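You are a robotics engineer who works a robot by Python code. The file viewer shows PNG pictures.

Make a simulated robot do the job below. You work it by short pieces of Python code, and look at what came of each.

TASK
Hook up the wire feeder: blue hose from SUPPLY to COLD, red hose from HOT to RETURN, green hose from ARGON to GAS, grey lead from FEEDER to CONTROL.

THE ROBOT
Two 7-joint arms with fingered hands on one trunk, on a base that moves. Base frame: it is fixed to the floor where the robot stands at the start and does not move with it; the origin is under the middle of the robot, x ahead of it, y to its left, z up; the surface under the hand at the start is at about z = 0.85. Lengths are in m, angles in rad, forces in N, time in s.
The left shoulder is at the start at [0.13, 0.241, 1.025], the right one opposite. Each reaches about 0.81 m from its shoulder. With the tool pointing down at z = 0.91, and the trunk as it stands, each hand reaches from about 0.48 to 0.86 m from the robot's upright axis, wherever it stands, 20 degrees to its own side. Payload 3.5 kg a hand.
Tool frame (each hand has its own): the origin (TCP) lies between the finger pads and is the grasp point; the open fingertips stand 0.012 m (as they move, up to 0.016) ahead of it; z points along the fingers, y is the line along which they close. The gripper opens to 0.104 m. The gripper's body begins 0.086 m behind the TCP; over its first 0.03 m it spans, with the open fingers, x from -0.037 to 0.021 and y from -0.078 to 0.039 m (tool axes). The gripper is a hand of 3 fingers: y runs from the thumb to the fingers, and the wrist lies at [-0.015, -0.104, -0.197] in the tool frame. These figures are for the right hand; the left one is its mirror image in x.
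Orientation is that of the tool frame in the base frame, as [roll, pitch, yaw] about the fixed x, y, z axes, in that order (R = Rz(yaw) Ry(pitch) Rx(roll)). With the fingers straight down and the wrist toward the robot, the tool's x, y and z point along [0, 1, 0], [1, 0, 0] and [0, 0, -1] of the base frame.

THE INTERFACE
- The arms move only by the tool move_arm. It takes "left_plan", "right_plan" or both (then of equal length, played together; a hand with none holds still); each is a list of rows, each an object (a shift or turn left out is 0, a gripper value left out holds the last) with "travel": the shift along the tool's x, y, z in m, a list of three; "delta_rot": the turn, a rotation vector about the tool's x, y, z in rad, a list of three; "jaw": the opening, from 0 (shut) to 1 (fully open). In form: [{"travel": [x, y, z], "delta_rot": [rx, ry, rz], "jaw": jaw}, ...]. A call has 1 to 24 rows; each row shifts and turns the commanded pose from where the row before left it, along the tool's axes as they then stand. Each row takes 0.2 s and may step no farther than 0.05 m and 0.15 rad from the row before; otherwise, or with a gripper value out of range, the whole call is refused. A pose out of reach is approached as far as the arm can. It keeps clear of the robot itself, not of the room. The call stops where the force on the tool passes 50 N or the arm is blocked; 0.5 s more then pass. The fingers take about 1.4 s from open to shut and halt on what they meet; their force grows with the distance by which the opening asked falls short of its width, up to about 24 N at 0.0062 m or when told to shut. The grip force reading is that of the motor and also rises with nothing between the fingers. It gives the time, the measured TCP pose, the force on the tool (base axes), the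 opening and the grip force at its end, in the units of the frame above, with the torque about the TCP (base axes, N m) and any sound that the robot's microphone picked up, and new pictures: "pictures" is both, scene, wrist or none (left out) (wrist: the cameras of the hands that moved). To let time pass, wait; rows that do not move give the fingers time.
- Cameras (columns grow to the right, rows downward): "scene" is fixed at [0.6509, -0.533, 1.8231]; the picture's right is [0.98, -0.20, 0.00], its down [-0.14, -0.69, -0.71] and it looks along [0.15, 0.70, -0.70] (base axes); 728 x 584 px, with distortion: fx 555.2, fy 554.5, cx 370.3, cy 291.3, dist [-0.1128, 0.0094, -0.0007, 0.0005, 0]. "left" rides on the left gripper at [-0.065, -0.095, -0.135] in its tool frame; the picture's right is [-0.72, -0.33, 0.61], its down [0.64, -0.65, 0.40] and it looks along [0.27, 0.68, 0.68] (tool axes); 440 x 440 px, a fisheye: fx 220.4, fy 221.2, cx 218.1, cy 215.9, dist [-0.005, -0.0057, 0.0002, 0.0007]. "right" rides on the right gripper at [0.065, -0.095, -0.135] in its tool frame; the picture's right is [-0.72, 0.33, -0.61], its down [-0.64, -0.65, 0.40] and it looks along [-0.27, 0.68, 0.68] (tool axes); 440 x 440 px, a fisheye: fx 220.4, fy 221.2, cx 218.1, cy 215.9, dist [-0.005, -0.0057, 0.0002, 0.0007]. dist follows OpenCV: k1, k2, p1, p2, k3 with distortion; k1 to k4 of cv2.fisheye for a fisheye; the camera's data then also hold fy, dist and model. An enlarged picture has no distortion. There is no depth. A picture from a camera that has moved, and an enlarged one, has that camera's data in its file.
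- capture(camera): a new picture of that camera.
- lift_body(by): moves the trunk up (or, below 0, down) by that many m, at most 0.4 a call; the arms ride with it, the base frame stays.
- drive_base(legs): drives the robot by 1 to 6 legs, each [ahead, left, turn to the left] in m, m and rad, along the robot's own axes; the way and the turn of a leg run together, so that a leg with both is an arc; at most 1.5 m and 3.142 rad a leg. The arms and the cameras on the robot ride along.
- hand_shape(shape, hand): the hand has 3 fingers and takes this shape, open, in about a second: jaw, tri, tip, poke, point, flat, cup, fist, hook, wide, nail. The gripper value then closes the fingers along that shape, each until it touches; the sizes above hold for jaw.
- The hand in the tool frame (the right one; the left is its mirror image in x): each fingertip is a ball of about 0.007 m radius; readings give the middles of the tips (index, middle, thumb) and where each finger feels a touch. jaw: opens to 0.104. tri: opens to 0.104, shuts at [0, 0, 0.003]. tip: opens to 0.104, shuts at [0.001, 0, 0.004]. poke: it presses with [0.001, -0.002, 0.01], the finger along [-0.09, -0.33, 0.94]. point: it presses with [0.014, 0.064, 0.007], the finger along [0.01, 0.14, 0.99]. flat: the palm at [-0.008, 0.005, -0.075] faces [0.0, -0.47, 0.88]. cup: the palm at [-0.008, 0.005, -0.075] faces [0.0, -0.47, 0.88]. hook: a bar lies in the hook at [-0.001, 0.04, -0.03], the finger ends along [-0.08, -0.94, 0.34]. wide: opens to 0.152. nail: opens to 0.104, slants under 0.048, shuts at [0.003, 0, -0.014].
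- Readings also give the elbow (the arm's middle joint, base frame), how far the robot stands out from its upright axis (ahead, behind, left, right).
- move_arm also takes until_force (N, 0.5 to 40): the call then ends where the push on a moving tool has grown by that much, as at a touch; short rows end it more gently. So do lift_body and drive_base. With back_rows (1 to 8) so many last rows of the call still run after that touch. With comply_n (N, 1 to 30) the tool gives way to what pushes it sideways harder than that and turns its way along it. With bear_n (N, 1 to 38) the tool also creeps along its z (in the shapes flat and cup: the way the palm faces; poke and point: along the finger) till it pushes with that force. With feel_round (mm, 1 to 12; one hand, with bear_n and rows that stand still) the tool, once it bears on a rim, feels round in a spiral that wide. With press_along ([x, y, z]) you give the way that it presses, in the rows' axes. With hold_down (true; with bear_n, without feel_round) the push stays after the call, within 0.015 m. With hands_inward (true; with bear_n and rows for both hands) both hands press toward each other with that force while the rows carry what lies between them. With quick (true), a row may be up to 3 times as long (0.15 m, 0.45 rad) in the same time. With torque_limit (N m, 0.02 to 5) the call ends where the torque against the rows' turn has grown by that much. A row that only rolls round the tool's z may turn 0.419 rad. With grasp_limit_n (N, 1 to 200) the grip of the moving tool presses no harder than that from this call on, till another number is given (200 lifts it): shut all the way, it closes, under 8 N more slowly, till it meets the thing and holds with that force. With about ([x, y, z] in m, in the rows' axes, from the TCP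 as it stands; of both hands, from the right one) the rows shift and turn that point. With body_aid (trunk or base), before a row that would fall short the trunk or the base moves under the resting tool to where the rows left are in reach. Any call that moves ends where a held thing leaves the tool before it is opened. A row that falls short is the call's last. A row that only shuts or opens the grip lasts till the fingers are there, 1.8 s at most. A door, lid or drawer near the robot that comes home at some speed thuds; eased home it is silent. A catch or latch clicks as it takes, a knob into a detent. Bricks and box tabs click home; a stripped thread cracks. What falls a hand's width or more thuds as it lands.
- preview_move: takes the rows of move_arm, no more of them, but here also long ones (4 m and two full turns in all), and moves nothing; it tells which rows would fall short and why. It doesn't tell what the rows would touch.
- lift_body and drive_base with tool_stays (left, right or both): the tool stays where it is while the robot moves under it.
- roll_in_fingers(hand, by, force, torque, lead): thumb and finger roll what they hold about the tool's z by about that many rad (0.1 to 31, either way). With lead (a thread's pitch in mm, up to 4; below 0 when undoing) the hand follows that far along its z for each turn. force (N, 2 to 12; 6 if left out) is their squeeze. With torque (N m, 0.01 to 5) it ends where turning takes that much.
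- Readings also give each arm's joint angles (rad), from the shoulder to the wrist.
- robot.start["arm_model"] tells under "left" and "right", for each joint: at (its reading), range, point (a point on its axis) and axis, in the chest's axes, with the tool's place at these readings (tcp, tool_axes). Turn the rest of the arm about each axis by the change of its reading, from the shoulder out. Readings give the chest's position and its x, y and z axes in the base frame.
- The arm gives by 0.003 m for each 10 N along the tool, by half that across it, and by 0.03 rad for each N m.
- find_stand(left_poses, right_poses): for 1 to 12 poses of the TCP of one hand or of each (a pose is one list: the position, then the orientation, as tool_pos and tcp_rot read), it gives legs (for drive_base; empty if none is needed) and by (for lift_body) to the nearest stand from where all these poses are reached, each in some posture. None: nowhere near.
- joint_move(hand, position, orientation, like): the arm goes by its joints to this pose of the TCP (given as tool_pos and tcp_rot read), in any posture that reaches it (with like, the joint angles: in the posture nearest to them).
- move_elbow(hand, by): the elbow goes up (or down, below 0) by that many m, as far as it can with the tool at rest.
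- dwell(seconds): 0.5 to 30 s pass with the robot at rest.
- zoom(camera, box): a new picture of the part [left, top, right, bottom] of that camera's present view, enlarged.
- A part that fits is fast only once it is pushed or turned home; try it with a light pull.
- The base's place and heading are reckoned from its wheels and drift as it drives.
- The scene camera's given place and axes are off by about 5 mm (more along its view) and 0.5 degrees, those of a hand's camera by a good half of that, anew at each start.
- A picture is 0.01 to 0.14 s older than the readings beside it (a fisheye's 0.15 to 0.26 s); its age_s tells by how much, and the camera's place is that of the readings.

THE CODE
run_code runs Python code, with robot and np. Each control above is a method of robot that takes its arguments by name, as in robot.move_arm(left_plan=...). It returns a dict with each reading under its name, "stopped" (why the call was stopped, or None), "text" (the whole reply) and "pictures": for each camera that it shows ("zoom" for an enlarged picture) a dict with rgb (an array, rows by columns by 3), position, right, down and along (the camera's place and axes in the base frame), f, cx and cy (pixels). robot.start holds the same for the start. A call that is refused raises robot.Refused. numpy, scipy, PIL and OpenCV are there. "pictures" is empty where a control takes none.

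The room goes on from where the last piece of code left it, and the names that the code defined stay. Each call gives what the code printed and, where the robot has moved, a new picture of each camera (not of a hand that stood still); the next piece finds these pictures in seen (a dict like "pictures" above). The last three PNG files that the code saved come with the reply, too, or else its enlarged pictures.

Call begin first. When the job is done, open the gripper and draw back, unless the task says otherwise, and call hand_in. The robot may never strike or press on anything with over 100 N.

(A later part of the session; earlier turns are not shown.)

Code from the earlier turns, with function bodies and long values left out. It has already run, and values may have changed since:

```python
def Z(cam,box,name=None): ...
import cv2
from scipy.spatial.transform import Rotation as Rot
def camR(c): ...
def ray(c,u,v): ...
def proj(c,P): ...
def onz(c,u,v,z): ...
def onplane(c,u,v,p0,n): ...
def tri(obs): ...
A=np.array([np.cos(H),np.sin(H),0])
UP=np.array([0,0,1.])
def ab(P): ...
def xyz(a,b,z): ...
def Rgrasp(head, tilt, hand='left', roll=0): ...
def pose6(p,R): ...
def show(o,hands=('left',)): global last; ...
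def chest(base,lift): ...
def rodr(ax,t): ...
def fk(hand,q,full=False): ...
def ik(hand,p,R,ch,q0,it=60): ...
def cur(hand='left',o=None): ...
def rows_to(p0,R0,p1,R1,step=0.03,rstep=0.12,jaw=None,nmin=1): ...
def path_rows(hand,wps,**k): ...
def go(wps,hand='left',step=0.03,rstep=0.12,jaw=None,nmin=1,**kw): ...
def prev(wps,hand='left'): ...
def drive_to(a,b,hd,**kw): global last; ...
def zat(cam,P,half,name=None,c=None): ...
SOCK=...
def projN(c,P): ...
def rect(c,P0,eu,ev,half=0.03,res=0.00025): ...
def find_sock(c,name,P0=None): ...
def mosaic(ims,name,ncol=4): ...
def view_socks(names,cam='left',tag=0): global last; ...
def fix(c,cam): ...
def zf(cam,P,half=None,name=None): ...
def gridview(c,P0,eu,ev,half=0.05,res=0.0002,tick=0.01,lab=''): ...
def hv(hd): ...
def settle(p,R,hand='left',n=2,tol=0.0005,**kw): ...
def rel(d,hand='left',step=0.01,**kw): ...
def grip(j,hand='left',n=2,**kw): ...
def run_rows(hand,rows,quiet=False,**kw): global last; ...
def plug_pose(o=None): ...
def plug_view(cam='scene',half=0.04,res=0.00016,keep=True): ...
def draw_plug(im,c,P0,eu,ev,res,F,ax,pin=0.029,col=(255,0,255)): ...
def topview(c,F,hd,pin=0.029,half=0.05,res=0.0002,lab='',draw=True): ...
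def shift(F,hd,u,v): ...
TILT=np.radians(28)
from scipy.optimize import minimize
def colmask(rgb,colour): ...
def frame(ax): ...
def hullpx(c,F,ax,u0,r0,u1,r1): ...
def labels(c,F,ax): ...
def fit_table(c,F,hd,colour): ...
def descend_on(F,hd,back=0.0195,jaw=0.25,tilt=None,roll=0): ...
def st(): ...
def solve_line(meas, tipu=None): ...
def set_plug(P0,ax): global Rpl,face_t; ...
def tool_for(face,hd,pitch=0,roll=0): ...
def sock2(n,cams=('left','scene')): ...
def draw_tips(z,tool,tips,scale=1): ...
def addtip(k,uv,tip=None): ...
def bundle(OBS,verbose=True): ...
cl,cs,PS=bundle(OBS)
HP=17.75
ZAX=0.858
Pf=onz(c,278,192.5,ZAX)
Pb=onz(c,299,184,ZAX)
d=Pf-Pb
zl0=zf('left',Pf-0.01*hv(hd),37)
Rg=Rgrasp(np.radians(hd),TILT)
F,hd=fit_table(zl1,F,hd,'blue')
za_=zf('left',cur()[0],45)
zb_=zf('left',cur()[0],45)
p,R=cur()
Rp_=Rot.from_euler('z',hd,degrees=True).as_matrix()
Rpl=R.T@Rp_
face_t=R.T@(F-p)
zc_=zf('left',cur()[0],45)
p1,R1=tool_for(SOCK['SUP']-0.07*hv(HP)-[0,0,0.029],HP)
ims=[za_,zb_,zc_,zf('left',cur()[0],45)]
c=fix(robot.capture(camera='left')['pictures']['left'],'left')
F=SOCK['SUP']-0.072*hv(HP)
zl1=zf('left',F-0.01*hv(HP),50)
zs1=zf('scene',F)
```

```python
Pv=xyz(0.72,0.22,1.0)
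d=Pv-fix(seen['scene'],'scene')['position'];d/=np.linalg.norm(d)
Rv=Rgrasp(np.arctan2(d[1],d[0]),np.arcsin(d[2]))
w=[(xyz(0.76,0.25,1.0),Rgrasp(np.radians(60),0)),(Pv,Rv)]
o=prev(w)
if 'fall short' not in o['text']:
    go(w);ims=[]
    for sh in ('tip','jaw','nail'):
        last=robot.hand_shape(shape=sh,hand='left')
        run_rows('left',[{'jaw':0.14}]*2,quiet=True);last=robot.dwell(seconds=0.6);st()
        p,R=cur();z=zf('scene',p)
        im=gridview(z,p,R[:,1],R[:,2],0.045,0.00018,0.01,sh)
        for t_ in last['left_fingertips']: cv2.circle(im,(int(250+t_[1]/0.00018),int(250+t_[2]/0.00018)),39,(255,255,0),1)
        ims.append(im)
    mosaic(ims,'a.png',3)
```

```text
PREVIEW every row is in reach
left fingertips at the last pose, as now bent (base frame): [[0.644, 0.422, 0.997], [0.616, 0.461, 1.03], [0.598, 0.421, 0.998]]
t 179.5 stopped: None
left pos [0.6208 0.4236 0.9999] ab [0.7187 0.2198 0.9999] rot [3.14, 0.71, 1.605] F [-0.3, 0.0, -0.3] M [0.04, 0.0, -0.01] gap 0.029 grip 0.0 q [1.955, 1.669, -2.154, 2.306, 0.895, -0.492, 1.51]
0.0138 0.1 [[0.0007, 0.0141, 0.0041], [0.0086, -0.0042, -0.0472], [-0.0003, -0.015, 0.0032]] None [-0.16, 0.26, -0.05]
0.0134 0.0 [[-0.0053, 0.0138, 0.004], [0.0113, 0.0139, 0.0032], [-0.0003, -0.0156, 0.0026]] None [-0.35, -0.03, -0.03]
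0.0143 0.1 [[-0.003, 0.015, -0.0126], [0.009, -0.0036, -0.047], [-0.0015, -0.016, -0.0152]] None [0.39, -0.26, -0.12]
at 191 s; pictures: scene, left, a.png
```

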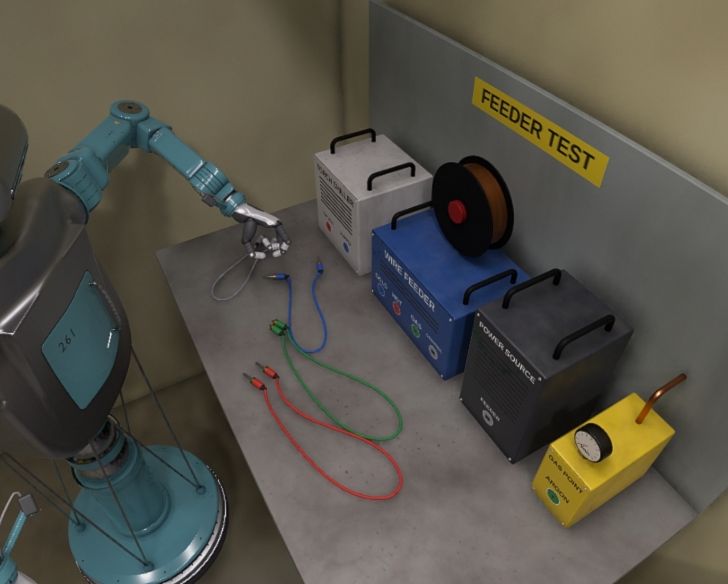

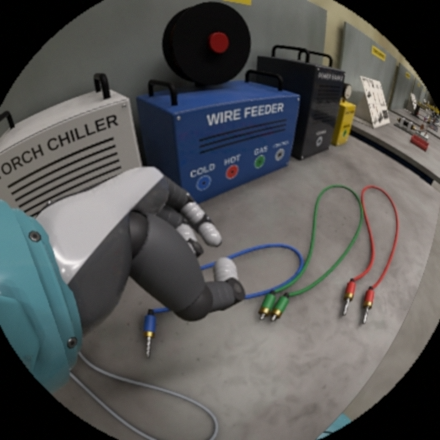

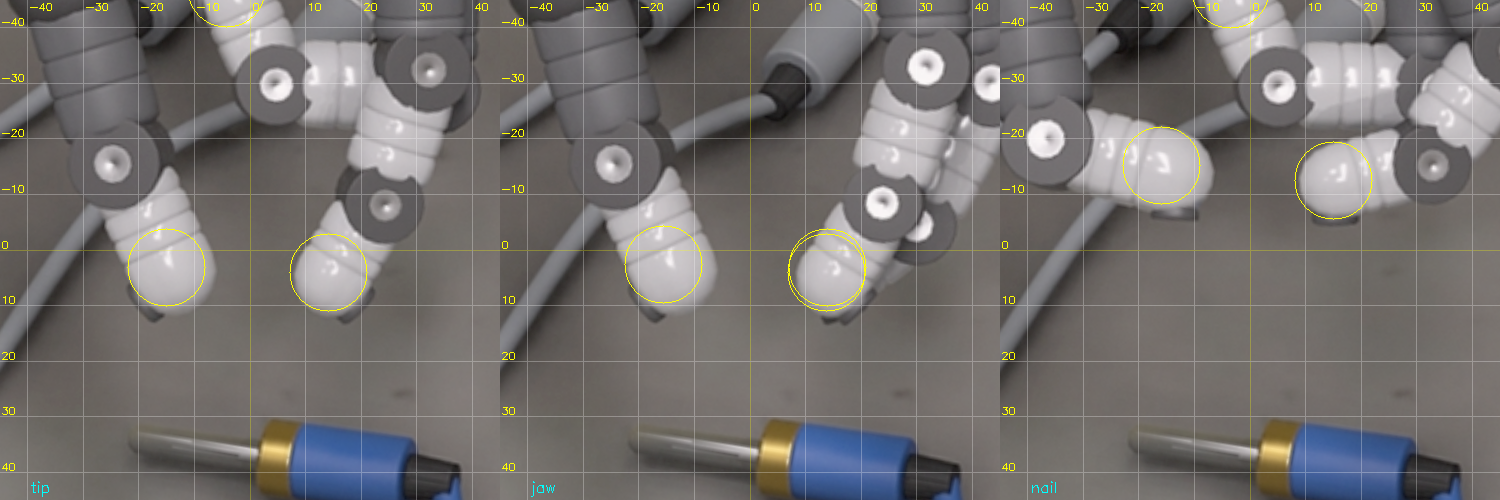

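```python
last=robot.hand_shape(shape='tip',hand='left')
c=fix(robot.capture(camera='left')['pictures']['left'],'left')
Pf=onz(c,149.5,336,ZAX);Pb=onz(c,151,316,ZAX);d=Pf-Pb;hd=np.degrees(np.arctan2(d[1],d[0]));print(Pf,hd)
F,hd=fit_table(zf('left',Pf-0.01*hv(hd),37),Pf,hd,'blue')
TILT=np.radians(45)
Rg=Rgrasp(np.radians(hd),TILT)
w=[(xyz(0.80,0.27,0.97),Rgrasp(np.radians(hd),np.radians(20))),(F-0.017*hv(hd)+[0,0,0.06],Rg)]
o=prev(w+[(F-0.017*hv(hd)+[0,0,0.002],Rg)])
if 'fall short' not in o['text']:
    go(w,jaw=0.3);last=robot.dwell(seconds=0.5);zl1=zf('left',F-0.01*hv(hd),45);zs1=zf('scene',F)
    F,hd=fit_table(zl1,F,hd,'blue')
    mosaic([topview(z,F,hd) for z in (zl1,zs1)],'a.png',3)
```

```text
[0.6224 0.5255 0.858 ] 166.65291696986716
fit [ 1.4637  0.8035 -0.6132] score 0.711393415927887 F [0.6212 0.5268 0.858 ] [0.7498 0.3182 0.858 ] hd 166.03971170492002
PREVIEW every row is in reach
left fingertips at the last pose, as now bent (base frame): [[0.649, 0.577, 0.858], [0.663, 0.512, 0.9], [0.623, 0.466, 0.859]]
t 195.9 stopped: None
left pos [0.6389 0.522  0.9181] ab [0.7652 0.3084 0.9181] rot [3.134, -0.79, 2.907] F [-0.1, -0.7, -0.1] M [0.03, 0.0, 0.02] gap 0.0314 grip 0.0 q [1.655, 0.553, -2.176, 1.108, 1.576, -1.955, 1.826]
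fit [4.7087 1.0463 1.1079] score 0.808866560459137 F [0.6168 0.5286 0.858 ] [0.7461 0.3213 0.858 ] hd 167.14759497062937
at 196 s; pictures: scene, left, a.png
```

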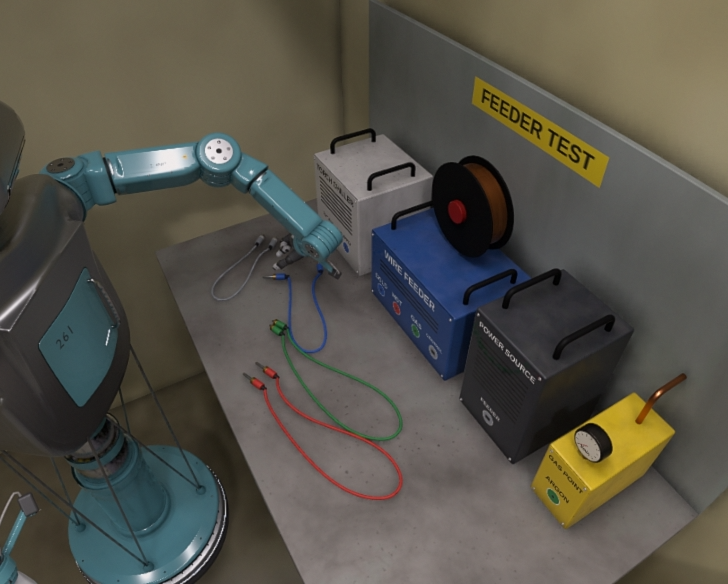

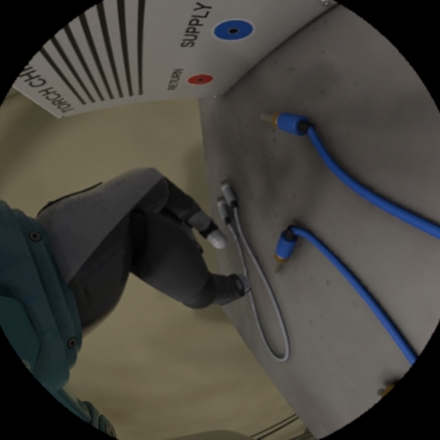

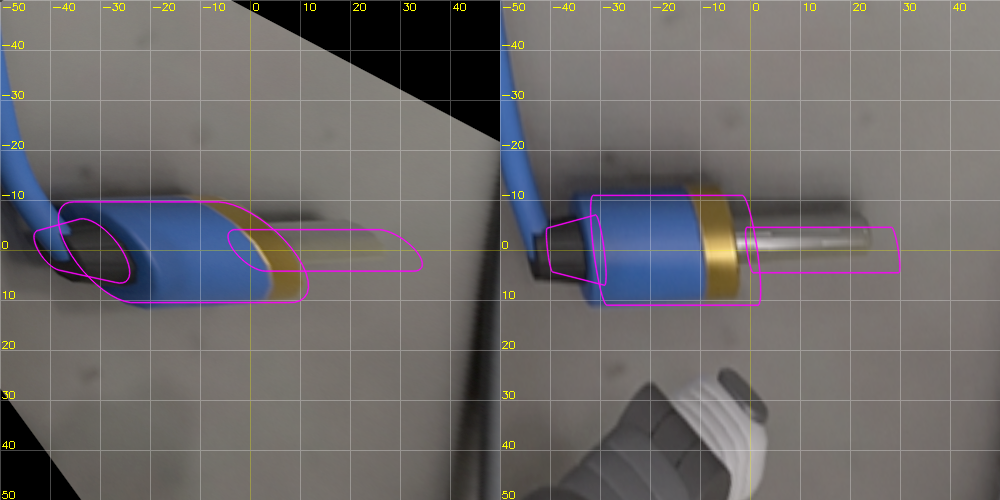

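```python
def axv(hd,pt): return hv(hd)*np.cos(np.radians(pt))+UP*np.sin(np.radians(pt))
def fit_multi(cs_,F,hd,colour,pt=0,wz=0.002):
    Ss=[]
    for c in cs_:
        body,gold=colmask(c['rgb'],colour)
        Ss.append([cv2.GaussianBlur((m*2.-1).astype(np.float32),(0,0),1.2) for m in (body,gold)])
    def par(x):
        ax=axv(hd+x[2],pt+x[4]);C=shift(F,hd,x[0]-15,x[1]);C[2]=ZAX+x[3]*1e-3;return C+0.015*ax,ax
    def cost(x,each=False):
        F2,ax=par(x);sc=[]
        for c,(Sb,Sg) in zip(cs_,Ss):
            L=labels(c,F2,ax)/np.float32(255);sc.append(((L[...,0]*Sb).sum()+(L[...,1]*Sg).sum())/max(1,L[...,:2].sum()))
        return sc if each else -np.sum(sc)+wz*x[3]**2+0.0002*(pt+x[4])**2
    best=None
    for s0 in (4,1.5):
        x0=np.zeros(5) if best is None else best.x
        best=minimize(cost,x0,method='Nelder-Mead',options=dict(initial_simplex=np.r_[[x0],x0+np.diag([s0,s0,s0*2,s0/2,s0])],xatol=0.05,fatol=1e-4))
    F2,ax=par(best.x);print('fit',best.x,'scores',np.round(cost(best.x,True),2),'F',F2,ab(F2),'hd',hd+best.x[2]);return F2,hd+best.x[2]
c=fix(seen['left'],'left')
Pf=onz(c,275,120.5,ZAX);Pb=onz(c,304,127,ZAX);d=Pf-Pb;hd=np.degrees(np.arctan2(d[1],d[0]));print(Pf,hd)
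zl0=zf('left',Pf-0.01*hv(hd),37);F,hd=fit_table(zl0,Pf,hd,'blue')
Rg=Rgrasp(np.radians(hd),TILT)
w=[(xyz(0.80,0.29,0.94),Rg),(F-0.017*hv(hd)+[0,0,0.06],Rg)]
o=prev(w+[(F-0.017*hv(hd)+[0,0,0.002],Rg)])
if 'fall short' not in o['text']:
    go(w,jaw=0.3);last=robot.dwell(seconds=0.5);zl1=zf('left',F-0.01*hv(hd),45);zs1=zf('scene',F)
    F,hd=fit_multi([zl0,zl1],F,hd,'blue')
    mosaic([topview(z,F,hd) for z in (zl0,zl1,zs1)],'a.png',3)
```

```text
[0.74   0.5624 0.858 ] 89.32881558371884
fit [-7.1489  0.543  -0.9294] score 0.9116475582122803 F [0.7407 0.5553 0.858 ] [0.8723 0.3099 0.858 ] hd 88.39938912613867
PREVIEW every row is in reach
left fingertips at the last pose, as now bent (base frame): [[0.762, 0.541, 0.857], [0.735, 0.512, 0.9], [0.716, 0.541, 0.858]]
t 199.9 stopped: None
left pos [0.7387 0.5376 0.9175] ab [0.8652 0.2936 0.9175] rot [-3.139, -0.784, 1.544] F [0.1, -0.6, -0.8] M [0.0, 0.03, -0.01] gap 0.0314 grip 0.0 q [1.709, 0.85, -2.166, 1.735, 0.588, -1.491, 1.18]
fit [-1.4964  0.2392 -0.5433  1.007  -1.2312] scores [0.91 0.85] F [0.7411 0.5538 0.8587] [0.8722 0.3083 0.8587] hd 87.85607663493809
at 200 s; pictures: scene, left, a.png
```

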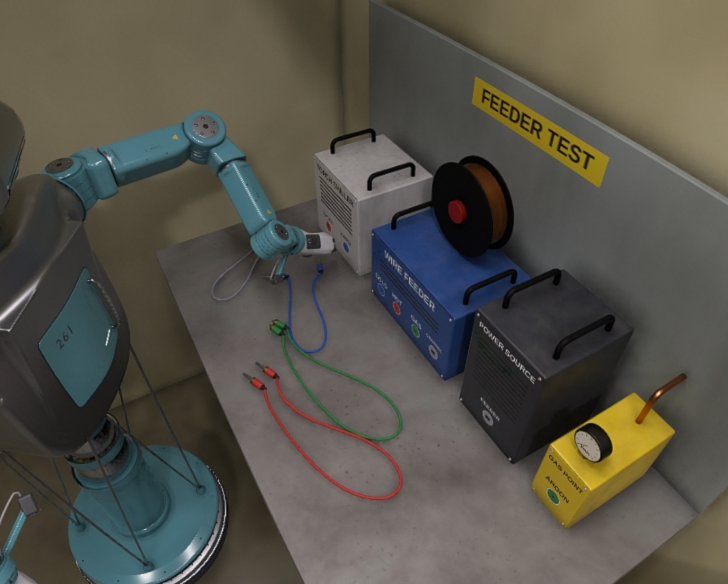

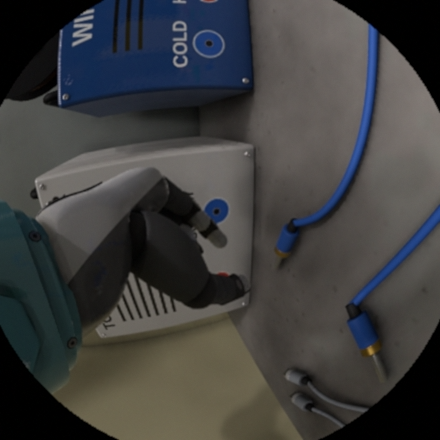

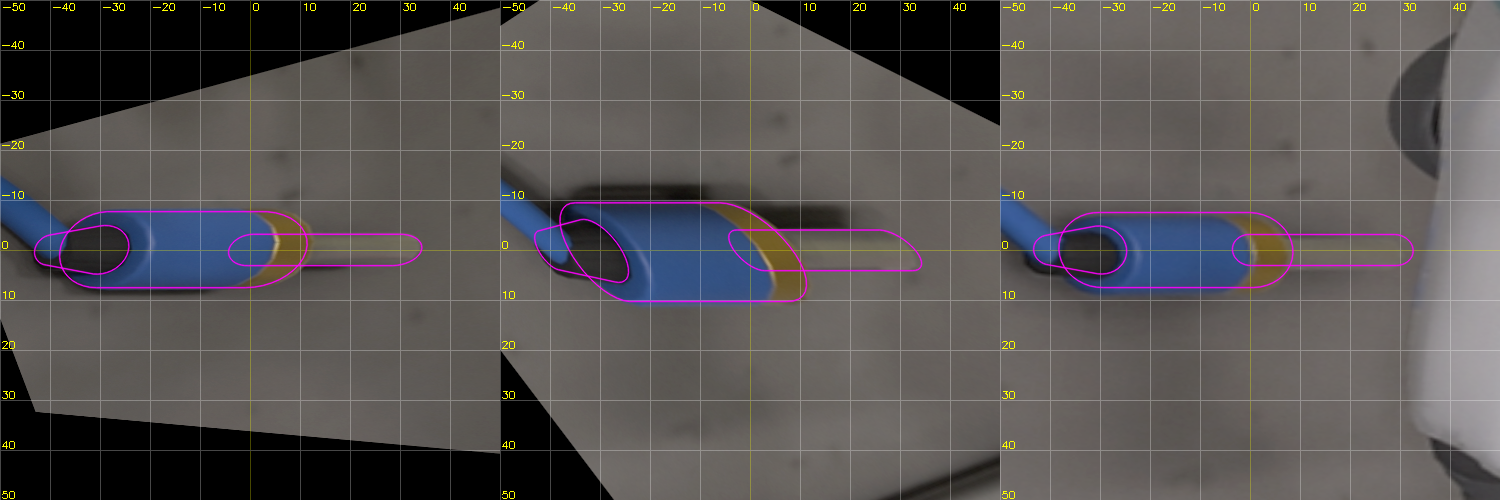

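```python
def bright(z,g=0.6): return np.clip(255*(z['rgb']/255.)**g,0,255).astype(np.uint8)
def hz():
    return bright(Z('left',[180,205,280,305]))
def note_grasp(F,hd):
    global Rpl,face_t
    p,R=cur();Rp_=Rot.from_euler('z',hd,degrees=True).as_matrix();Rpl=R.T@Rp_;face_t=R.T@(F-p);print('face in tool',Rgrasp(0,TILT)@face_t)
descend_on(F,hd,back=0.0155,jaw=0.25)
o=rel([0,0,-0.001]);ims=[hz()]
grip(0.0,grasp_limit_n=8,n=3);ims.append(hz())
note_grasp(F,hd)
rel([0,0,0.012],step=0.004);st();ims.append(hz())
p1,R1=tool_for(SOCK['SUP']-0.07*hv(HP)-[0,0,0.029],HP)
o=go([(p1,R1)],rstep=0.08,step=0.01);st();ims.append(hz())
for i in range(2):
    last=robot.dwell(seconds=3);st();ims.append(hz())
mosaic(ims,'a.png',3)
PV=[];mosaic([plug_view(),plug_view('left')],'b.png')
```

```text
settled err mm [ 0.0165  0.3291 -0.7   ] rot deg [ 0.0387  0.1035 -0.2031] [1.602, 0.826, -2.138, 1.663, 0.524, -1.445, 1.204]
t 204.8 stopped: stopped in row 10 (left hand): the force on the tool changed by as much as was asked; the commanded pose now lies on the row's line, as far along as the tool got
left pos [0.7422 0.5358 0.8601] ab [0.868  0.2908 0.8601] rot [-3.141, -0.786, 1.53] F [0.6, -0.5, 0.6] M [-0.03, 0.02, 0.0] gap 0.0263 grip 0.1 q [1.541, 0.792, -2.133, 1.604, 0.499, -1.419, 1.232]
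off mm -2.4049514471223814 1.8077437602222428
t 205.5 stopped: None
left pos [0.7426 0.5362 0.86  ] ab [0.8685 0.2911 0.86  ] rot [-3.141, -0.786, 1.53] F [-0.3, -1.2, 2.4] M [0.05, 0.0, -0.01] gap 0.0239 grip 0.0 q [1.539, 0.794, -2.131, 1.602, 0.497, -1.415, 1.232]
t 206.7 stopped: None
left pos [0.7412 0.5382 0.8611] ab [0.8677 0.2934 0.8611] rot [3.138, -0.787, 1.531] F [0.6, 0.8, 2.8] M [0.04, -0.04, -0.01] gap 0.009 grip 8.1 q [1.539, 0.794, -2.133, 1.602, 0.494, -1.417, 1.234]
[[-0.0005, 0.0117, 0.0041], [0.0093, -0.0024, -0.0497], [0.0005, -0.0131, 0.0035]] {'left_touch': [[-0.0011, 0.0102, 0.0069], None, [-0.0003, -0.0084, 0.0029]]}
face in tool [ 0.0155  0.0008 -0.0024]
t 208.0 stopped: None
left pos [0.7413 0.5379 0.8718] ab [0.8677 0.2931 0.8718] rot [-3.14, -0.785, 1.53] F [-0.8, -0.8, -0.1] M [-0.02, -0.02, -0.04] gap 0.0098 grip 3.2 q [1.562, 0.812, -2.124, 1.634, 0.504, -1.435, 1.215]
0.0098 3.2 [[-0.0011, 0.0123, 0.0045], [0.0093, -0.0028, -0.0546], [0.0005, -0.0144, 0.0035]] [[0.0002, 0.0073, 0.0036], None, [0.0, -0.0075, 0.0032]] None
t 211.6 stopped: None
left pos [0.7334 0.5274 0.8741] ab [0.8571 0.2854 0.8741] rot [3.136, -0.783, 0.312] F [-0.2, 0.8, -0.8] M [-0.02, -0.01, 0.04] gap 0.0084 grip 3.6 q [1.477, 1.344, -2.065, 1.791, -0.386, -0.244, 0.873]
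0.0084 3.6 [[-0.0007, 0.0127, 0.0054], [0.0093, -0.0028, -0.0546], [0.0005, -0.0144, 0.0035]] [[-0.0018, 0.008, 0.0032], None, [0.0002, -0.0083, 0.0048]] None
0.0084 3.7 [[-0.0007, 0.0127, 0.0054], [0.0093, -0.0028, -0.0546], [0.0005, -0.0144, 0.0035]] [[-0.0011, 0.0081, 0.0041], None, [0.0001, -0.0082, 0.0039]] [0.12, -0.21, 0.06]
0.0084 3.8 [[-0.0007, 0.0127, 0.0054], [0.0093, -0.0028, -0.0546], [0.0005, -0.0144, 0.0035]] [[-0.0011, 0.0077, 0.0043], None, [-0.0001, -0.0085, 0.0039]] [0.1, -0.02, -0.3]
at 218 s; pictures: scene, left, a.png, b.png
```

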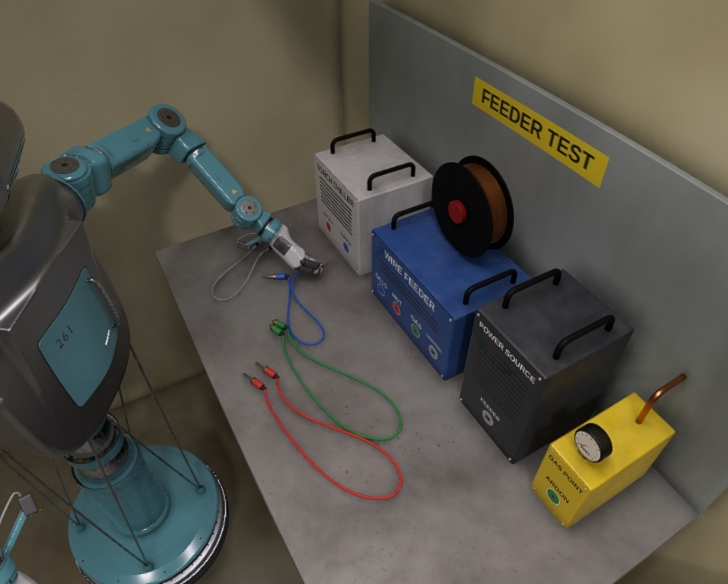

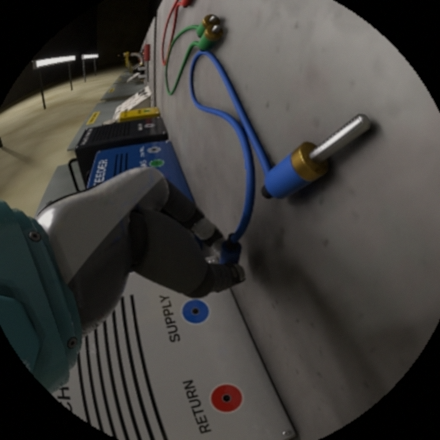

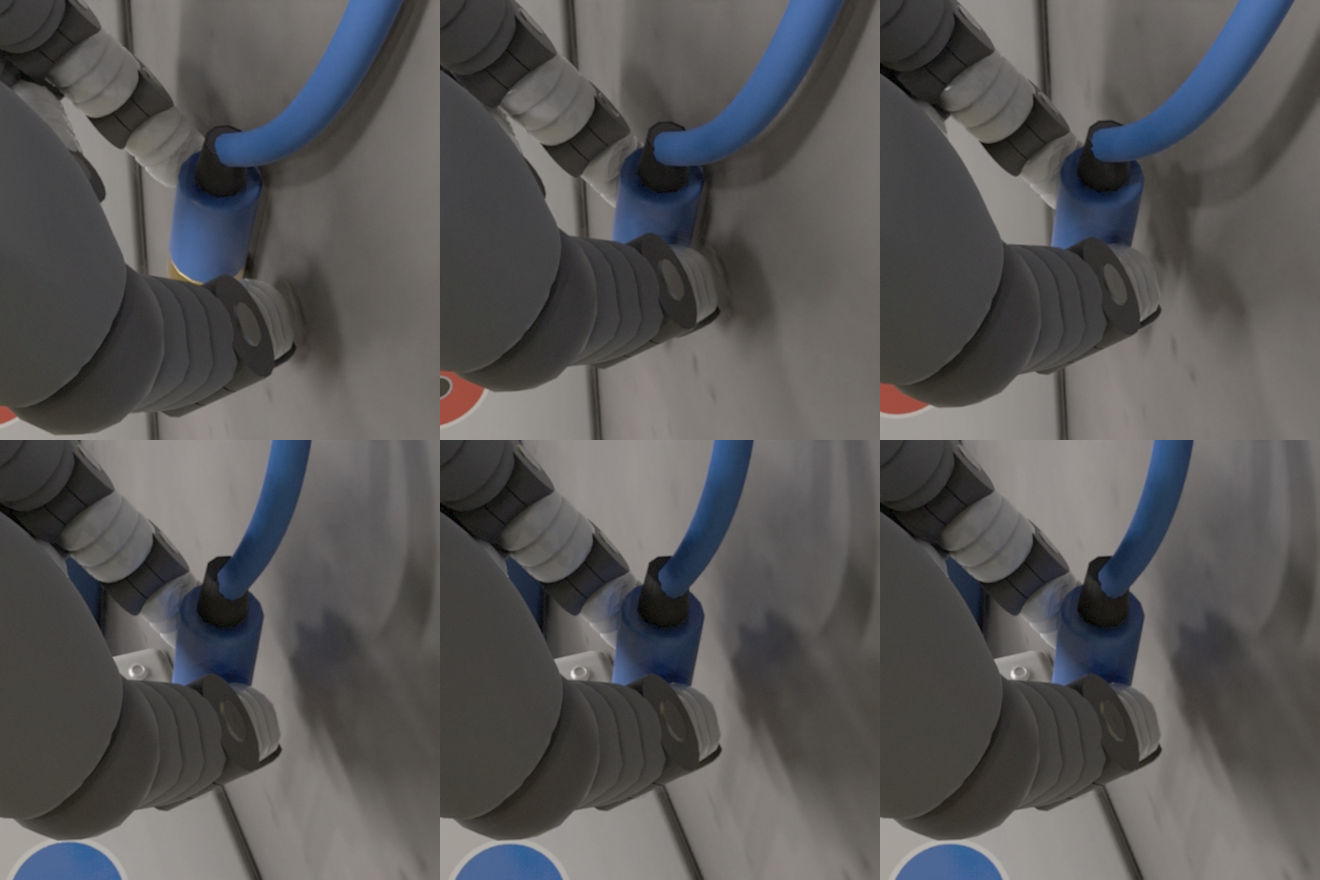

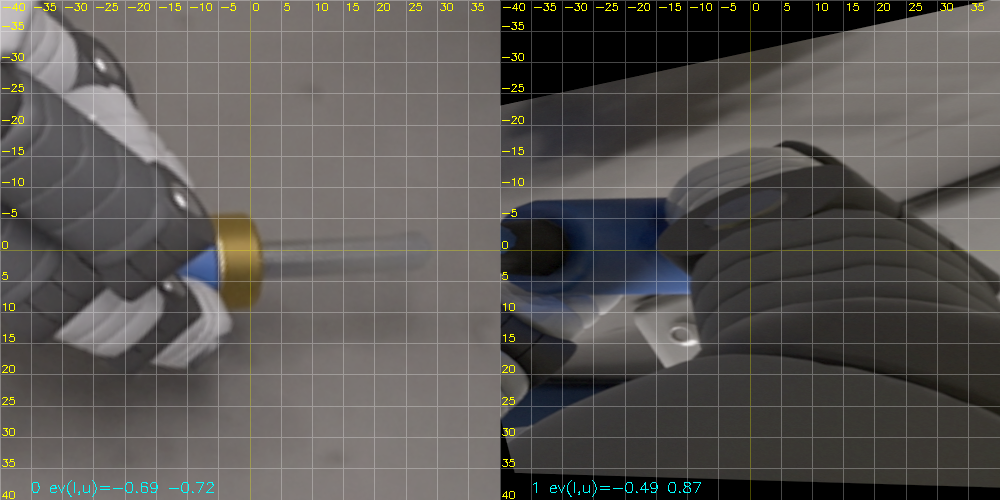

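```python
def plug_view(cam='scene',half=0.04,res=0.0001,sock=None,ctr=0.0):
    F,Rp=plug_pose();z=zf(cam,F+ctr*Rp[:,0],None if cam=='scene' else 40)
    d=F-z['position'];d/=np.linalg.norm(d);ev=np.cross(d,Rp[:,0]);ev/=np.linalg.norm(ev)
    im,f=rect(z,F,Rp[:,0],ev,0.07,res);n=im.shape[0];c0=(n-1)/2
    u0,u1,v0,v1=-0.045,0.055,-0.018,0.018
    I=im[int(c0+v0/res):int(c0+v1/res),int(c0+u0/res):int(c0+u1/res)].astype(float)
    lo,hi=np.percentile(I[I.sum(2)>0],[1,99.5]);I=(255*np.clip((I-lo)/(hi-lo),0,1)**0.8).astype(np.uint8);ov=I.copy()
    for k in range(-45,56,5):
        x=int(round((k*1e-3-u0)/res));cv2.line(ov,(x,0),(x,I.shape[0]),(255,255,0) if k==0 else (255,255,255),1)
    for k in range(-15,16,5):
        y=int(round((k*1e-3-v0)/res));cv2.line(ov,(0,y),(I.shape[1],y),(255,255,0) if k==0 else (255,255,255),1)
    I=cv2.addWeighted(I,0.75,ov,0.25,0)
    for k in range(-40,55,5): cv2.putText(I,str(k),(int((k*1e-3-u0)/res)+2,10),0,0.35,(255,255,0))
    for k in range(-15,16,5): cv2.putText(I,str(k),(1,int((k*1e-3-v0)/res)-2),0,0.35,(255,255,0))
    for (ua,ub,r_) in ((-28,0,7.5),(0,PIN*1000,PINR)):
        for sg in (-1,1):
            for uu in np.arange(ua,ub+.1,2): cv2.circle(I,(int(round((uu*1e-3-u0)/res)),int(round((sg*r_*1e-3-v0)/res))),1,(255,0,255),-1)
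    txt='%d %s ev(l,u)=%.2f %.2f'%(len(PV),cam,ev@Rp[:,1],ev@Rp[:,2])
    if sock is not None:
        q=onplane(z,*proj(z,SOCK[sock]),F,np.cross(Rp[:,0],ev))-F
        cv2.drawMarker(I,(int(round((q@Rp[:,0]-u0)/res)),int(round((q@ev-v0)/res))),(0,255,0),0,14);txt+=' sock u,v=%.1f %.1f'%(q@Rp[:,0]*1e3,q@ev*1e3)
    cv2.putText(I,txt,(30,I.shape[0]-8),0,0.5,(0,255,255))
    PV.append(dict(z=z,tool=cur(),F=F,Rp=Rp,ev=ev,im=I));return I
PIN=0.029;PINR=3.1
Ps=sock2('SUP')
P0,ax=solve_line([(PV[0],(0,1.7),(28,0.0)),(PV[1],(-35,-0.3),(-12,-0.6))],(PV[0],(0.3,1.7)));set_plug(P0,ax)
p1,R1=tool_for(SOCK['SUP']-0.045*hv(HP),HP)
o=go([(p1-0.02*hv(HP),R1),(p1,R1)],rstep=0.05,step=0.008);last=robot.dwell(seconds=0.5);st()
PV=[];mosaic([plug_view(sock='SUP'),plug_view('left',sock='SUP')],'a.png',1)
```

```text
left [0.9421 0.2859 0.8993] 28.3 28.5
scene [0.9421 0.2863 0.8997] 27.2 28.1
socket [0.9419 0.2862 0.8995] [0.2706 0.2706]
axis (nominal frame) [0.9974 0.0699 0.0194] point mm [15.9187 -0.1634 -3.8401]
t 219.5 stopped: None
left pos [0.7535 0.5354 0.9033] ab [0.8786 0.2871 0.9033] rot [-3.139, -0.769, 0.233] F [0.0, -0.6, -0.2] M [0.02, -0.01, 0.02] gap 0.0083 grip 3.4 q [1.751, 1.339, -2.265, 1.716, -0.147, -0.059, 0.661]
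0.0083 4.1 [[-0.0007, 0.0127, 0.0054], [0.0093, -0.0028, -0.0546], [0.0005, -0.0144, 0.0035]] [[-0.0005, 0.0082, 0.004], None, [-0.0001, -0.0073, 0.0048]] [0.05, 0.12, -0.58]
at 220 s; pictures: scene, left, a.png
```

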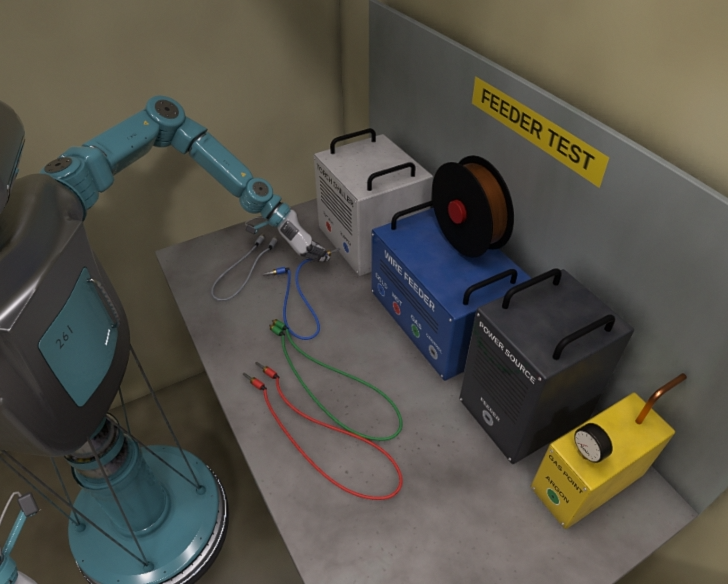

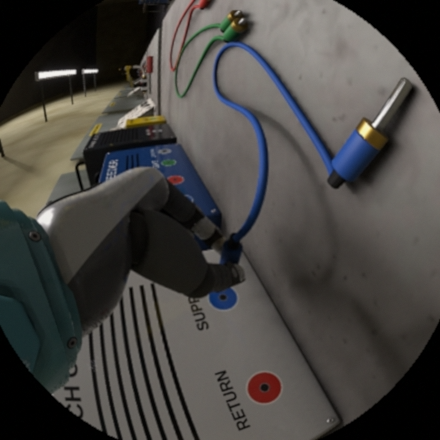

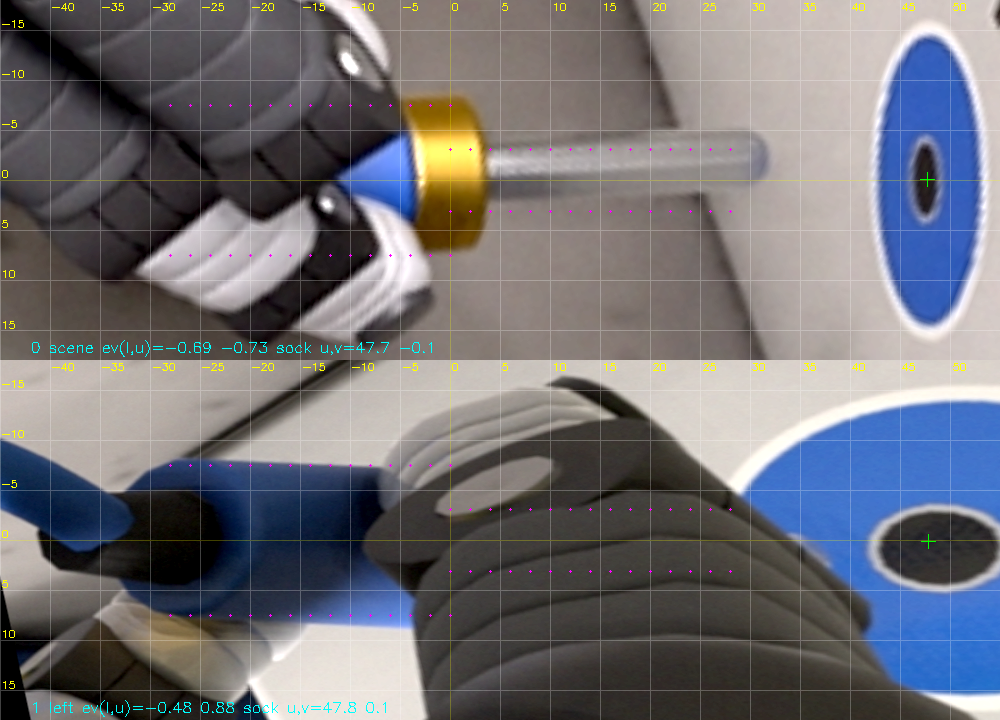

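```python
def align(sock,gap,off=np.zeros(3),hd=None,pitch=0,roll=0):
    hd=HP if hd is None else hd
    p1,R1=tool_for(SOCK[sock]+off-(PIN+gap)*hv(HP),hd,pitch,roll)
    o=go([(p1,R1)],rstep=0.03,step=0.004,nmin=2,until_force=2.5,quiet=True)
    global last
    last=robot.dwell(seconds=0.5);F,Rp=plug_pose();tip=F+PIN*Rp[:,0];d=tip-SOCK[sock]
    print('model tip-socket (in,left,up) mm',np.array([d@hv(HP),d@hv(HP+90),d[2]])*1000,'yaw,pitch',np.degrees(np.arctan2(Rp[1,0],Rp[0,0]))-HP,np.degrees(np.arcsin(Rp[2,0])));st()
P0,ax=solve_line([(PV[0],(0,-0.7),(30,-2.0)),(PV[1],(-26,-0.2),(33,2.6))],(PV[0],(1.7,-0.75)));set_plug(P0,ax)
align('SUP',0.005)
PV=[];mosaic([plug_view(sock='SUP'),plug_view('left',sock='SUP')],'a.png',1)
```

```text
axis (nominal frame) [0.9944 0.0725 0.0767] point mm [17.3033 -0.2176 -2.6132]
model tip-socket (in,left,up) mm [-2.8217 -1.0706 -0.2464] yaw,pitch 0.08483838643832797 0.06158610349987469
0.0083 3.7 [[-0.0007, 0.0127, 0.0054], [0.0093, -0.0028, -0.0546], [0.0005, -0.0144, 0.0035]] [[-0.001, 0.0082, 0.0044], None, [0.0001, -0.0087, 0.0042]] [0.04, -0.01, -0.77]
at 222 s; pictures: scene, left, a.png
```

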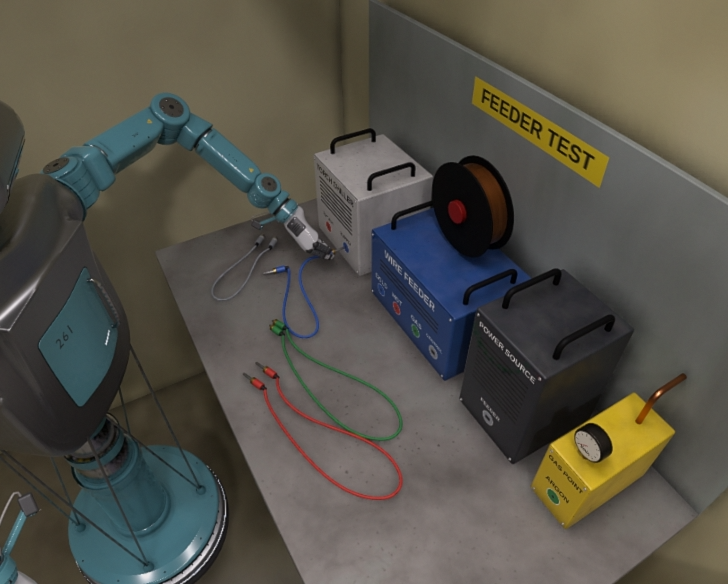

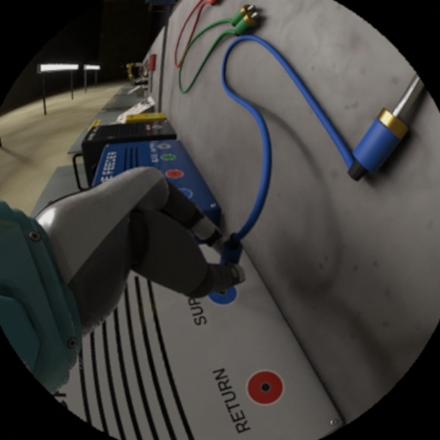

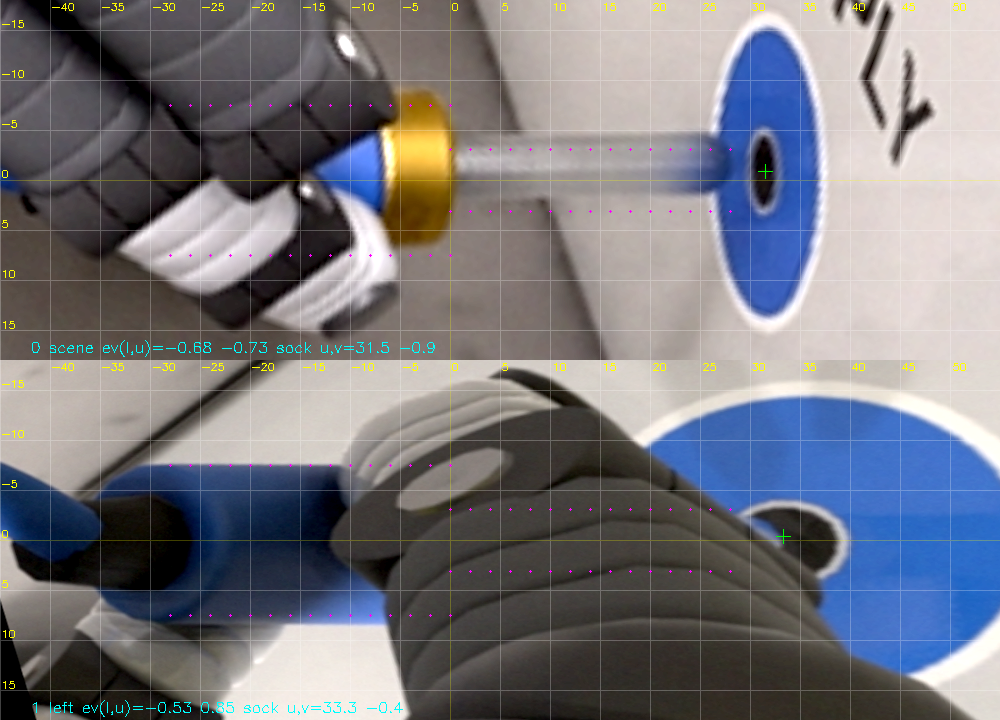

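```python
def nudge(i=0,l=0,u=0,step=0.002,**kw):
    return rel((i*hv(HP)+l*hv(HP+90)+u*UP)*1e-3,step=step,**kw)
def Fp(o=None):
    o=o or last;f=np.array(o.get('left_mean force',o['left_contact_force']));return np.round([f@hv(HP),f@hv(HP+90),f[2]],2)
nudge(0,-0.2,-1.0,quiet=True)
o=nudge(16,until_force=3);print(Fp());st()
PV=[];mosaic([plug_view(sock='SUP'),plug_view('left',sock='SUP')],'a.png',1)
```

```text
t 224.5 stopped: None
left pos [0.7807 0.542  0.9014] ab [0.9066 0.2853 0.9014] rot [3.134, -0.708, 0.244] F [-1.6, -0.1, -1.0] M [0.02, 0.0, 0.06] gap 0.0091 grip 6.3 q [1.799, 1.244, -2.325, 1.552, -0.072, 0.072, 0.7]
[-1.55  0.39 -1.  ]
0.0091 6.3 [[-0.0004, 0.0124, 0.004], [0.0093, -0.0028, -0.0546], [0.0005, -0.0144, 0.0035]] [[-0.0009, 0.0077, 0.0043], None, [-0.0002, -0.0077, 0.0036]] None
at 225 s; pictures: scene, left, a.png
```

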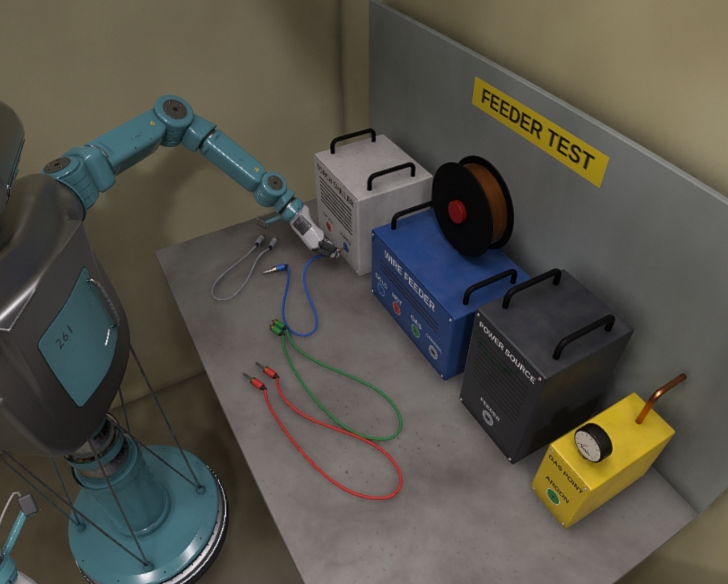

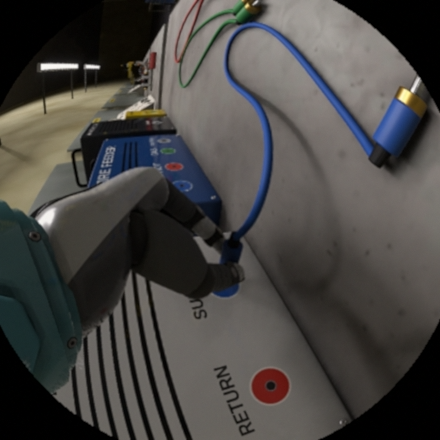

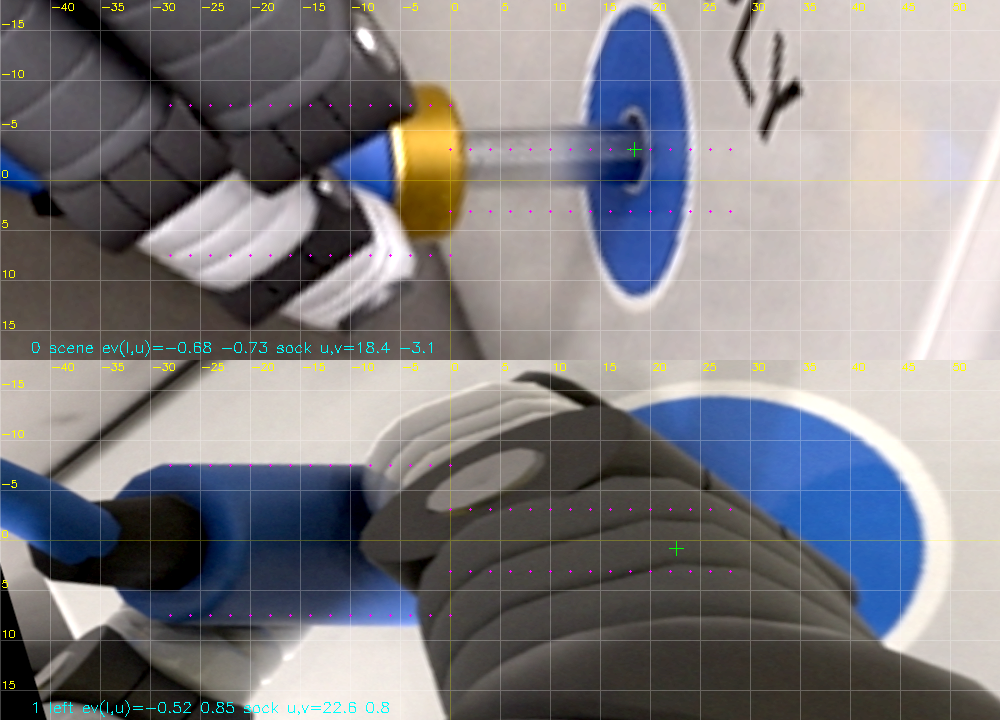

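```python
grip(0.0,grasp_limit_n=20);st()
def push(mm,uf,l=0,u=0,step=0.002):
    o=nudge(mm,l,u,step=step,until_force=uf,quiet=True);print('a=%.4f'%(cur()[0]@A),'F',Fp(),'stopped' if o['stopped'] else '');st();return o
for k in range(4):
    o=push(5,7,u=0.15,l=0.1)
    if o['stopped']: break
PV=[];mosaic([plug_view(sock='SUP'),plug_view('left',sock='SUP')],'a.png',1)
```

```text
t 225.9 stopped: None
left pos [0.7814 0.5432 0.903 ] ab [0.9076 0.2863 0.903 ] rot [3.132, -0.711, 0.248] F [-2.1, 0.3, 0.8] M [0.01, 0.0, 0.04] gap 0.0083 grip 19.6 q [1.799, 1.246, -2.325, 1.552, -0.072, 0.07, 0.7]
[[-0.002, 0.012, 0.005], [0.008, -0.0016, -0.059], [0.0004, -0.0117, 0.0031]] {'left_touch': [[-0.002, 0.0087, 0.0032], None, [-0.0005, -0.0067, 0.0023]]}
0.0083 19.6 [[-0.002, 0.012, 0.005], [0.008, -0.0016, -0.059], [0.0004, -0.0117, 0.0031]] [[-0.002, 0.0087, 0.0032], None, [-0.0005, -0.0067, 0.0023]] [-1.94, -0.19, 0.02]
a=0.9103 F [-7.02  2.35  1.3 ] 
0.0084 20.3 [[-0.0023, 0.0121, 0.005], [0.008, -0.0016, -0.059], [0.0004, -0.0117, 0.0031]] [[-0.0034, 0.0087, 0.0042], None, [0.0003, -0.0073, 0.0029]] None
a=0.9153 F [-5.83  1.13  1.3 ] 
0.0083 20.0 [[-0.0025, 0.0121, 0.0037], [0.008, -0.0016, -0.059], [-0.0013, -0.012, 0.0033]] [[-0.0019, 0.0074, 0.0041], None, [-0.0008, -0.0077, 0.0033]] None
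a=0.9170 F [-12.16   1.37   1.6 ] 
0.0084 19.8 [[-0.0025, 0.0121, 0.0037], [0.008, -0.0016, -0.059], [-0.0013, -0.012, 0.0033]] [[-0.002, 0.0076, 0.0045], None, [-0.0006, -0.0073, 0.0034]] None
a=0.9194 F [-15.74   1.99   3.5 ] 
0.0089 20.4 [[-0.0017, 0.0111, 0.0036], [0.008, -0.0016, -0.059], [-0.0035, -0.0137, 0.0032]] [[-0.0018, 0.0081, 0.0036], None, [-0.003, -0.0081, 0.0026]] None
at 230 s; pictures: scene, left, a.png
```

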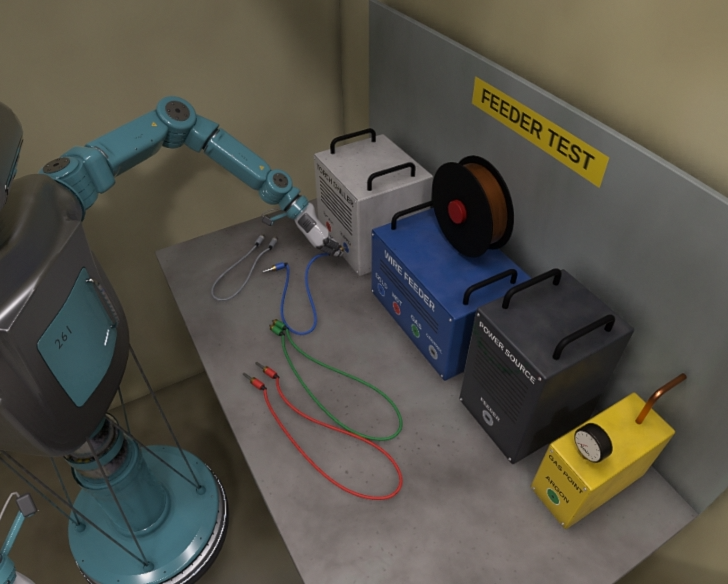

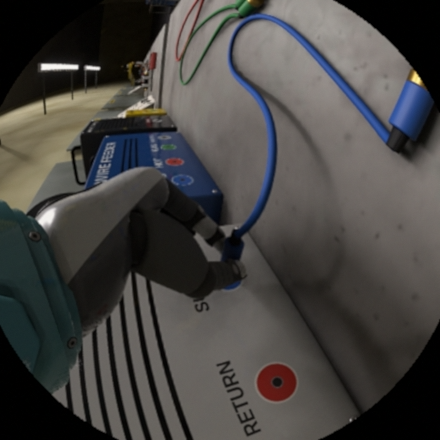

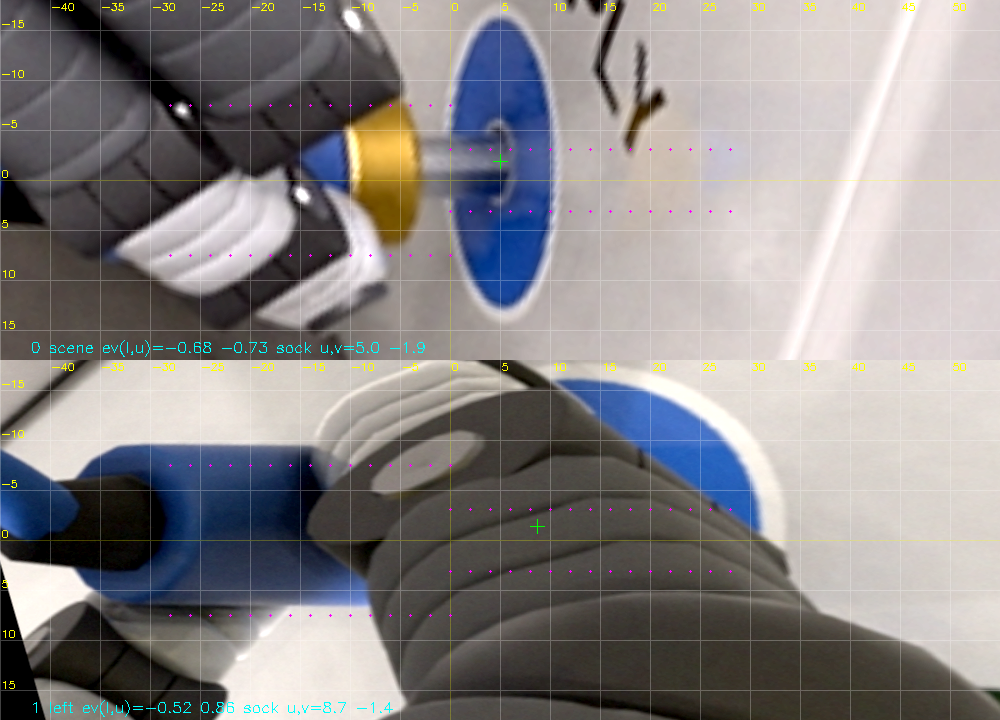

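```python
def Fm():
    global last
    last=robot.dwell(seconds=0.5);return Fp()
def servo_push(n,di=1.5,fmax=22,gain=0.35):
    f=Fm();print('start a=%.4f'%(cur()[0]@A),f)
    for k in range(n):
        l=np.clip(gain*f[1],-1,1);u=np.clip(gain*(f[2]+0.4),-1,1);i=di if -f[0]<fmax else 0
        p,R=cur();d=(i*hv(HP)+l*hv(HP+90)+u*UP)*1e-3
        o=run_rows('left',[{'travel':list(R.T@d)},{},{},{}],quiet=True);f=Fp()
        print('  cmd %.1f %.1f %.1f'%(i,l,u),'abz',ab(cur()[0]),'F',f,'grip',last['left_grip_force'],last['left_fingertips'][0],last['left_fingertips'][2])
        if o['stopped'] or -f[0]>fmax+3: break
servo_push(3,di=0)
servo_push(3,di=1.5,fmax=19)
PV=[];mosaic([plug_view(sock='SUP'),plug_view('left',sock='SUP')],'a.png',1)
```

```text
start a=0.9195 [-16.19   2.35   3.36]
  cmd 0.0 0.8 1.0 abz [0.9199 0.2855 0.9038] F [-14.71   0.16   2.21] grip 19.8 [-0.0015, 0.0119, 0.005] [-0.0036, -0.0118, 0.0028]
  cmd 0.0 0.1 0.9 abz [0.9201 0.2863 0.9033] F [-13.91  -0.54   1.13] grip 19.4 [-0.0015, 0.0119, 0.005] [-0.0036, -0.0118, 0.0028]
  cmd 0.0 -0.2 0.5 abz [0.9234 0.2865 0.9041] F [-10.81   0.06  -1.24] grip 20.2 [-0.0015, 0.0119, 0.005] [-0.0022, -0.0125, 0.0019]
start a=0.9234 [-10.18  -0.66  -0.84]
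  cmd 1.5 -0.2 -0.2 abz [0.9245 0.2859 0.9041] F [-10.43  -0.58  -1.89] grip 19.8 [-0.0021, 0.0107, 0.0042] [-0.0027, -0.0138, 0.003]
  cmd 1.5 -0.2 -0.5 abz [0.9262 0.2863 0.9036] F [-10.19   0.03  -1.41] grip 20.0 [-0.0021, 0.0107, 0.0042] [-0.0027, -0.0138, 0.003]
  cmd 1.5 0.0 -0.4 abz [0.9273 0.2863 0.9039] F [-9.99 -0.63 -1.46] grip 20.0 [-0.0021, 0.0107, 0.0042] [-0.0027, -0.0138, 0.003]
at 236 s; pictures: scene, left, a.png
```

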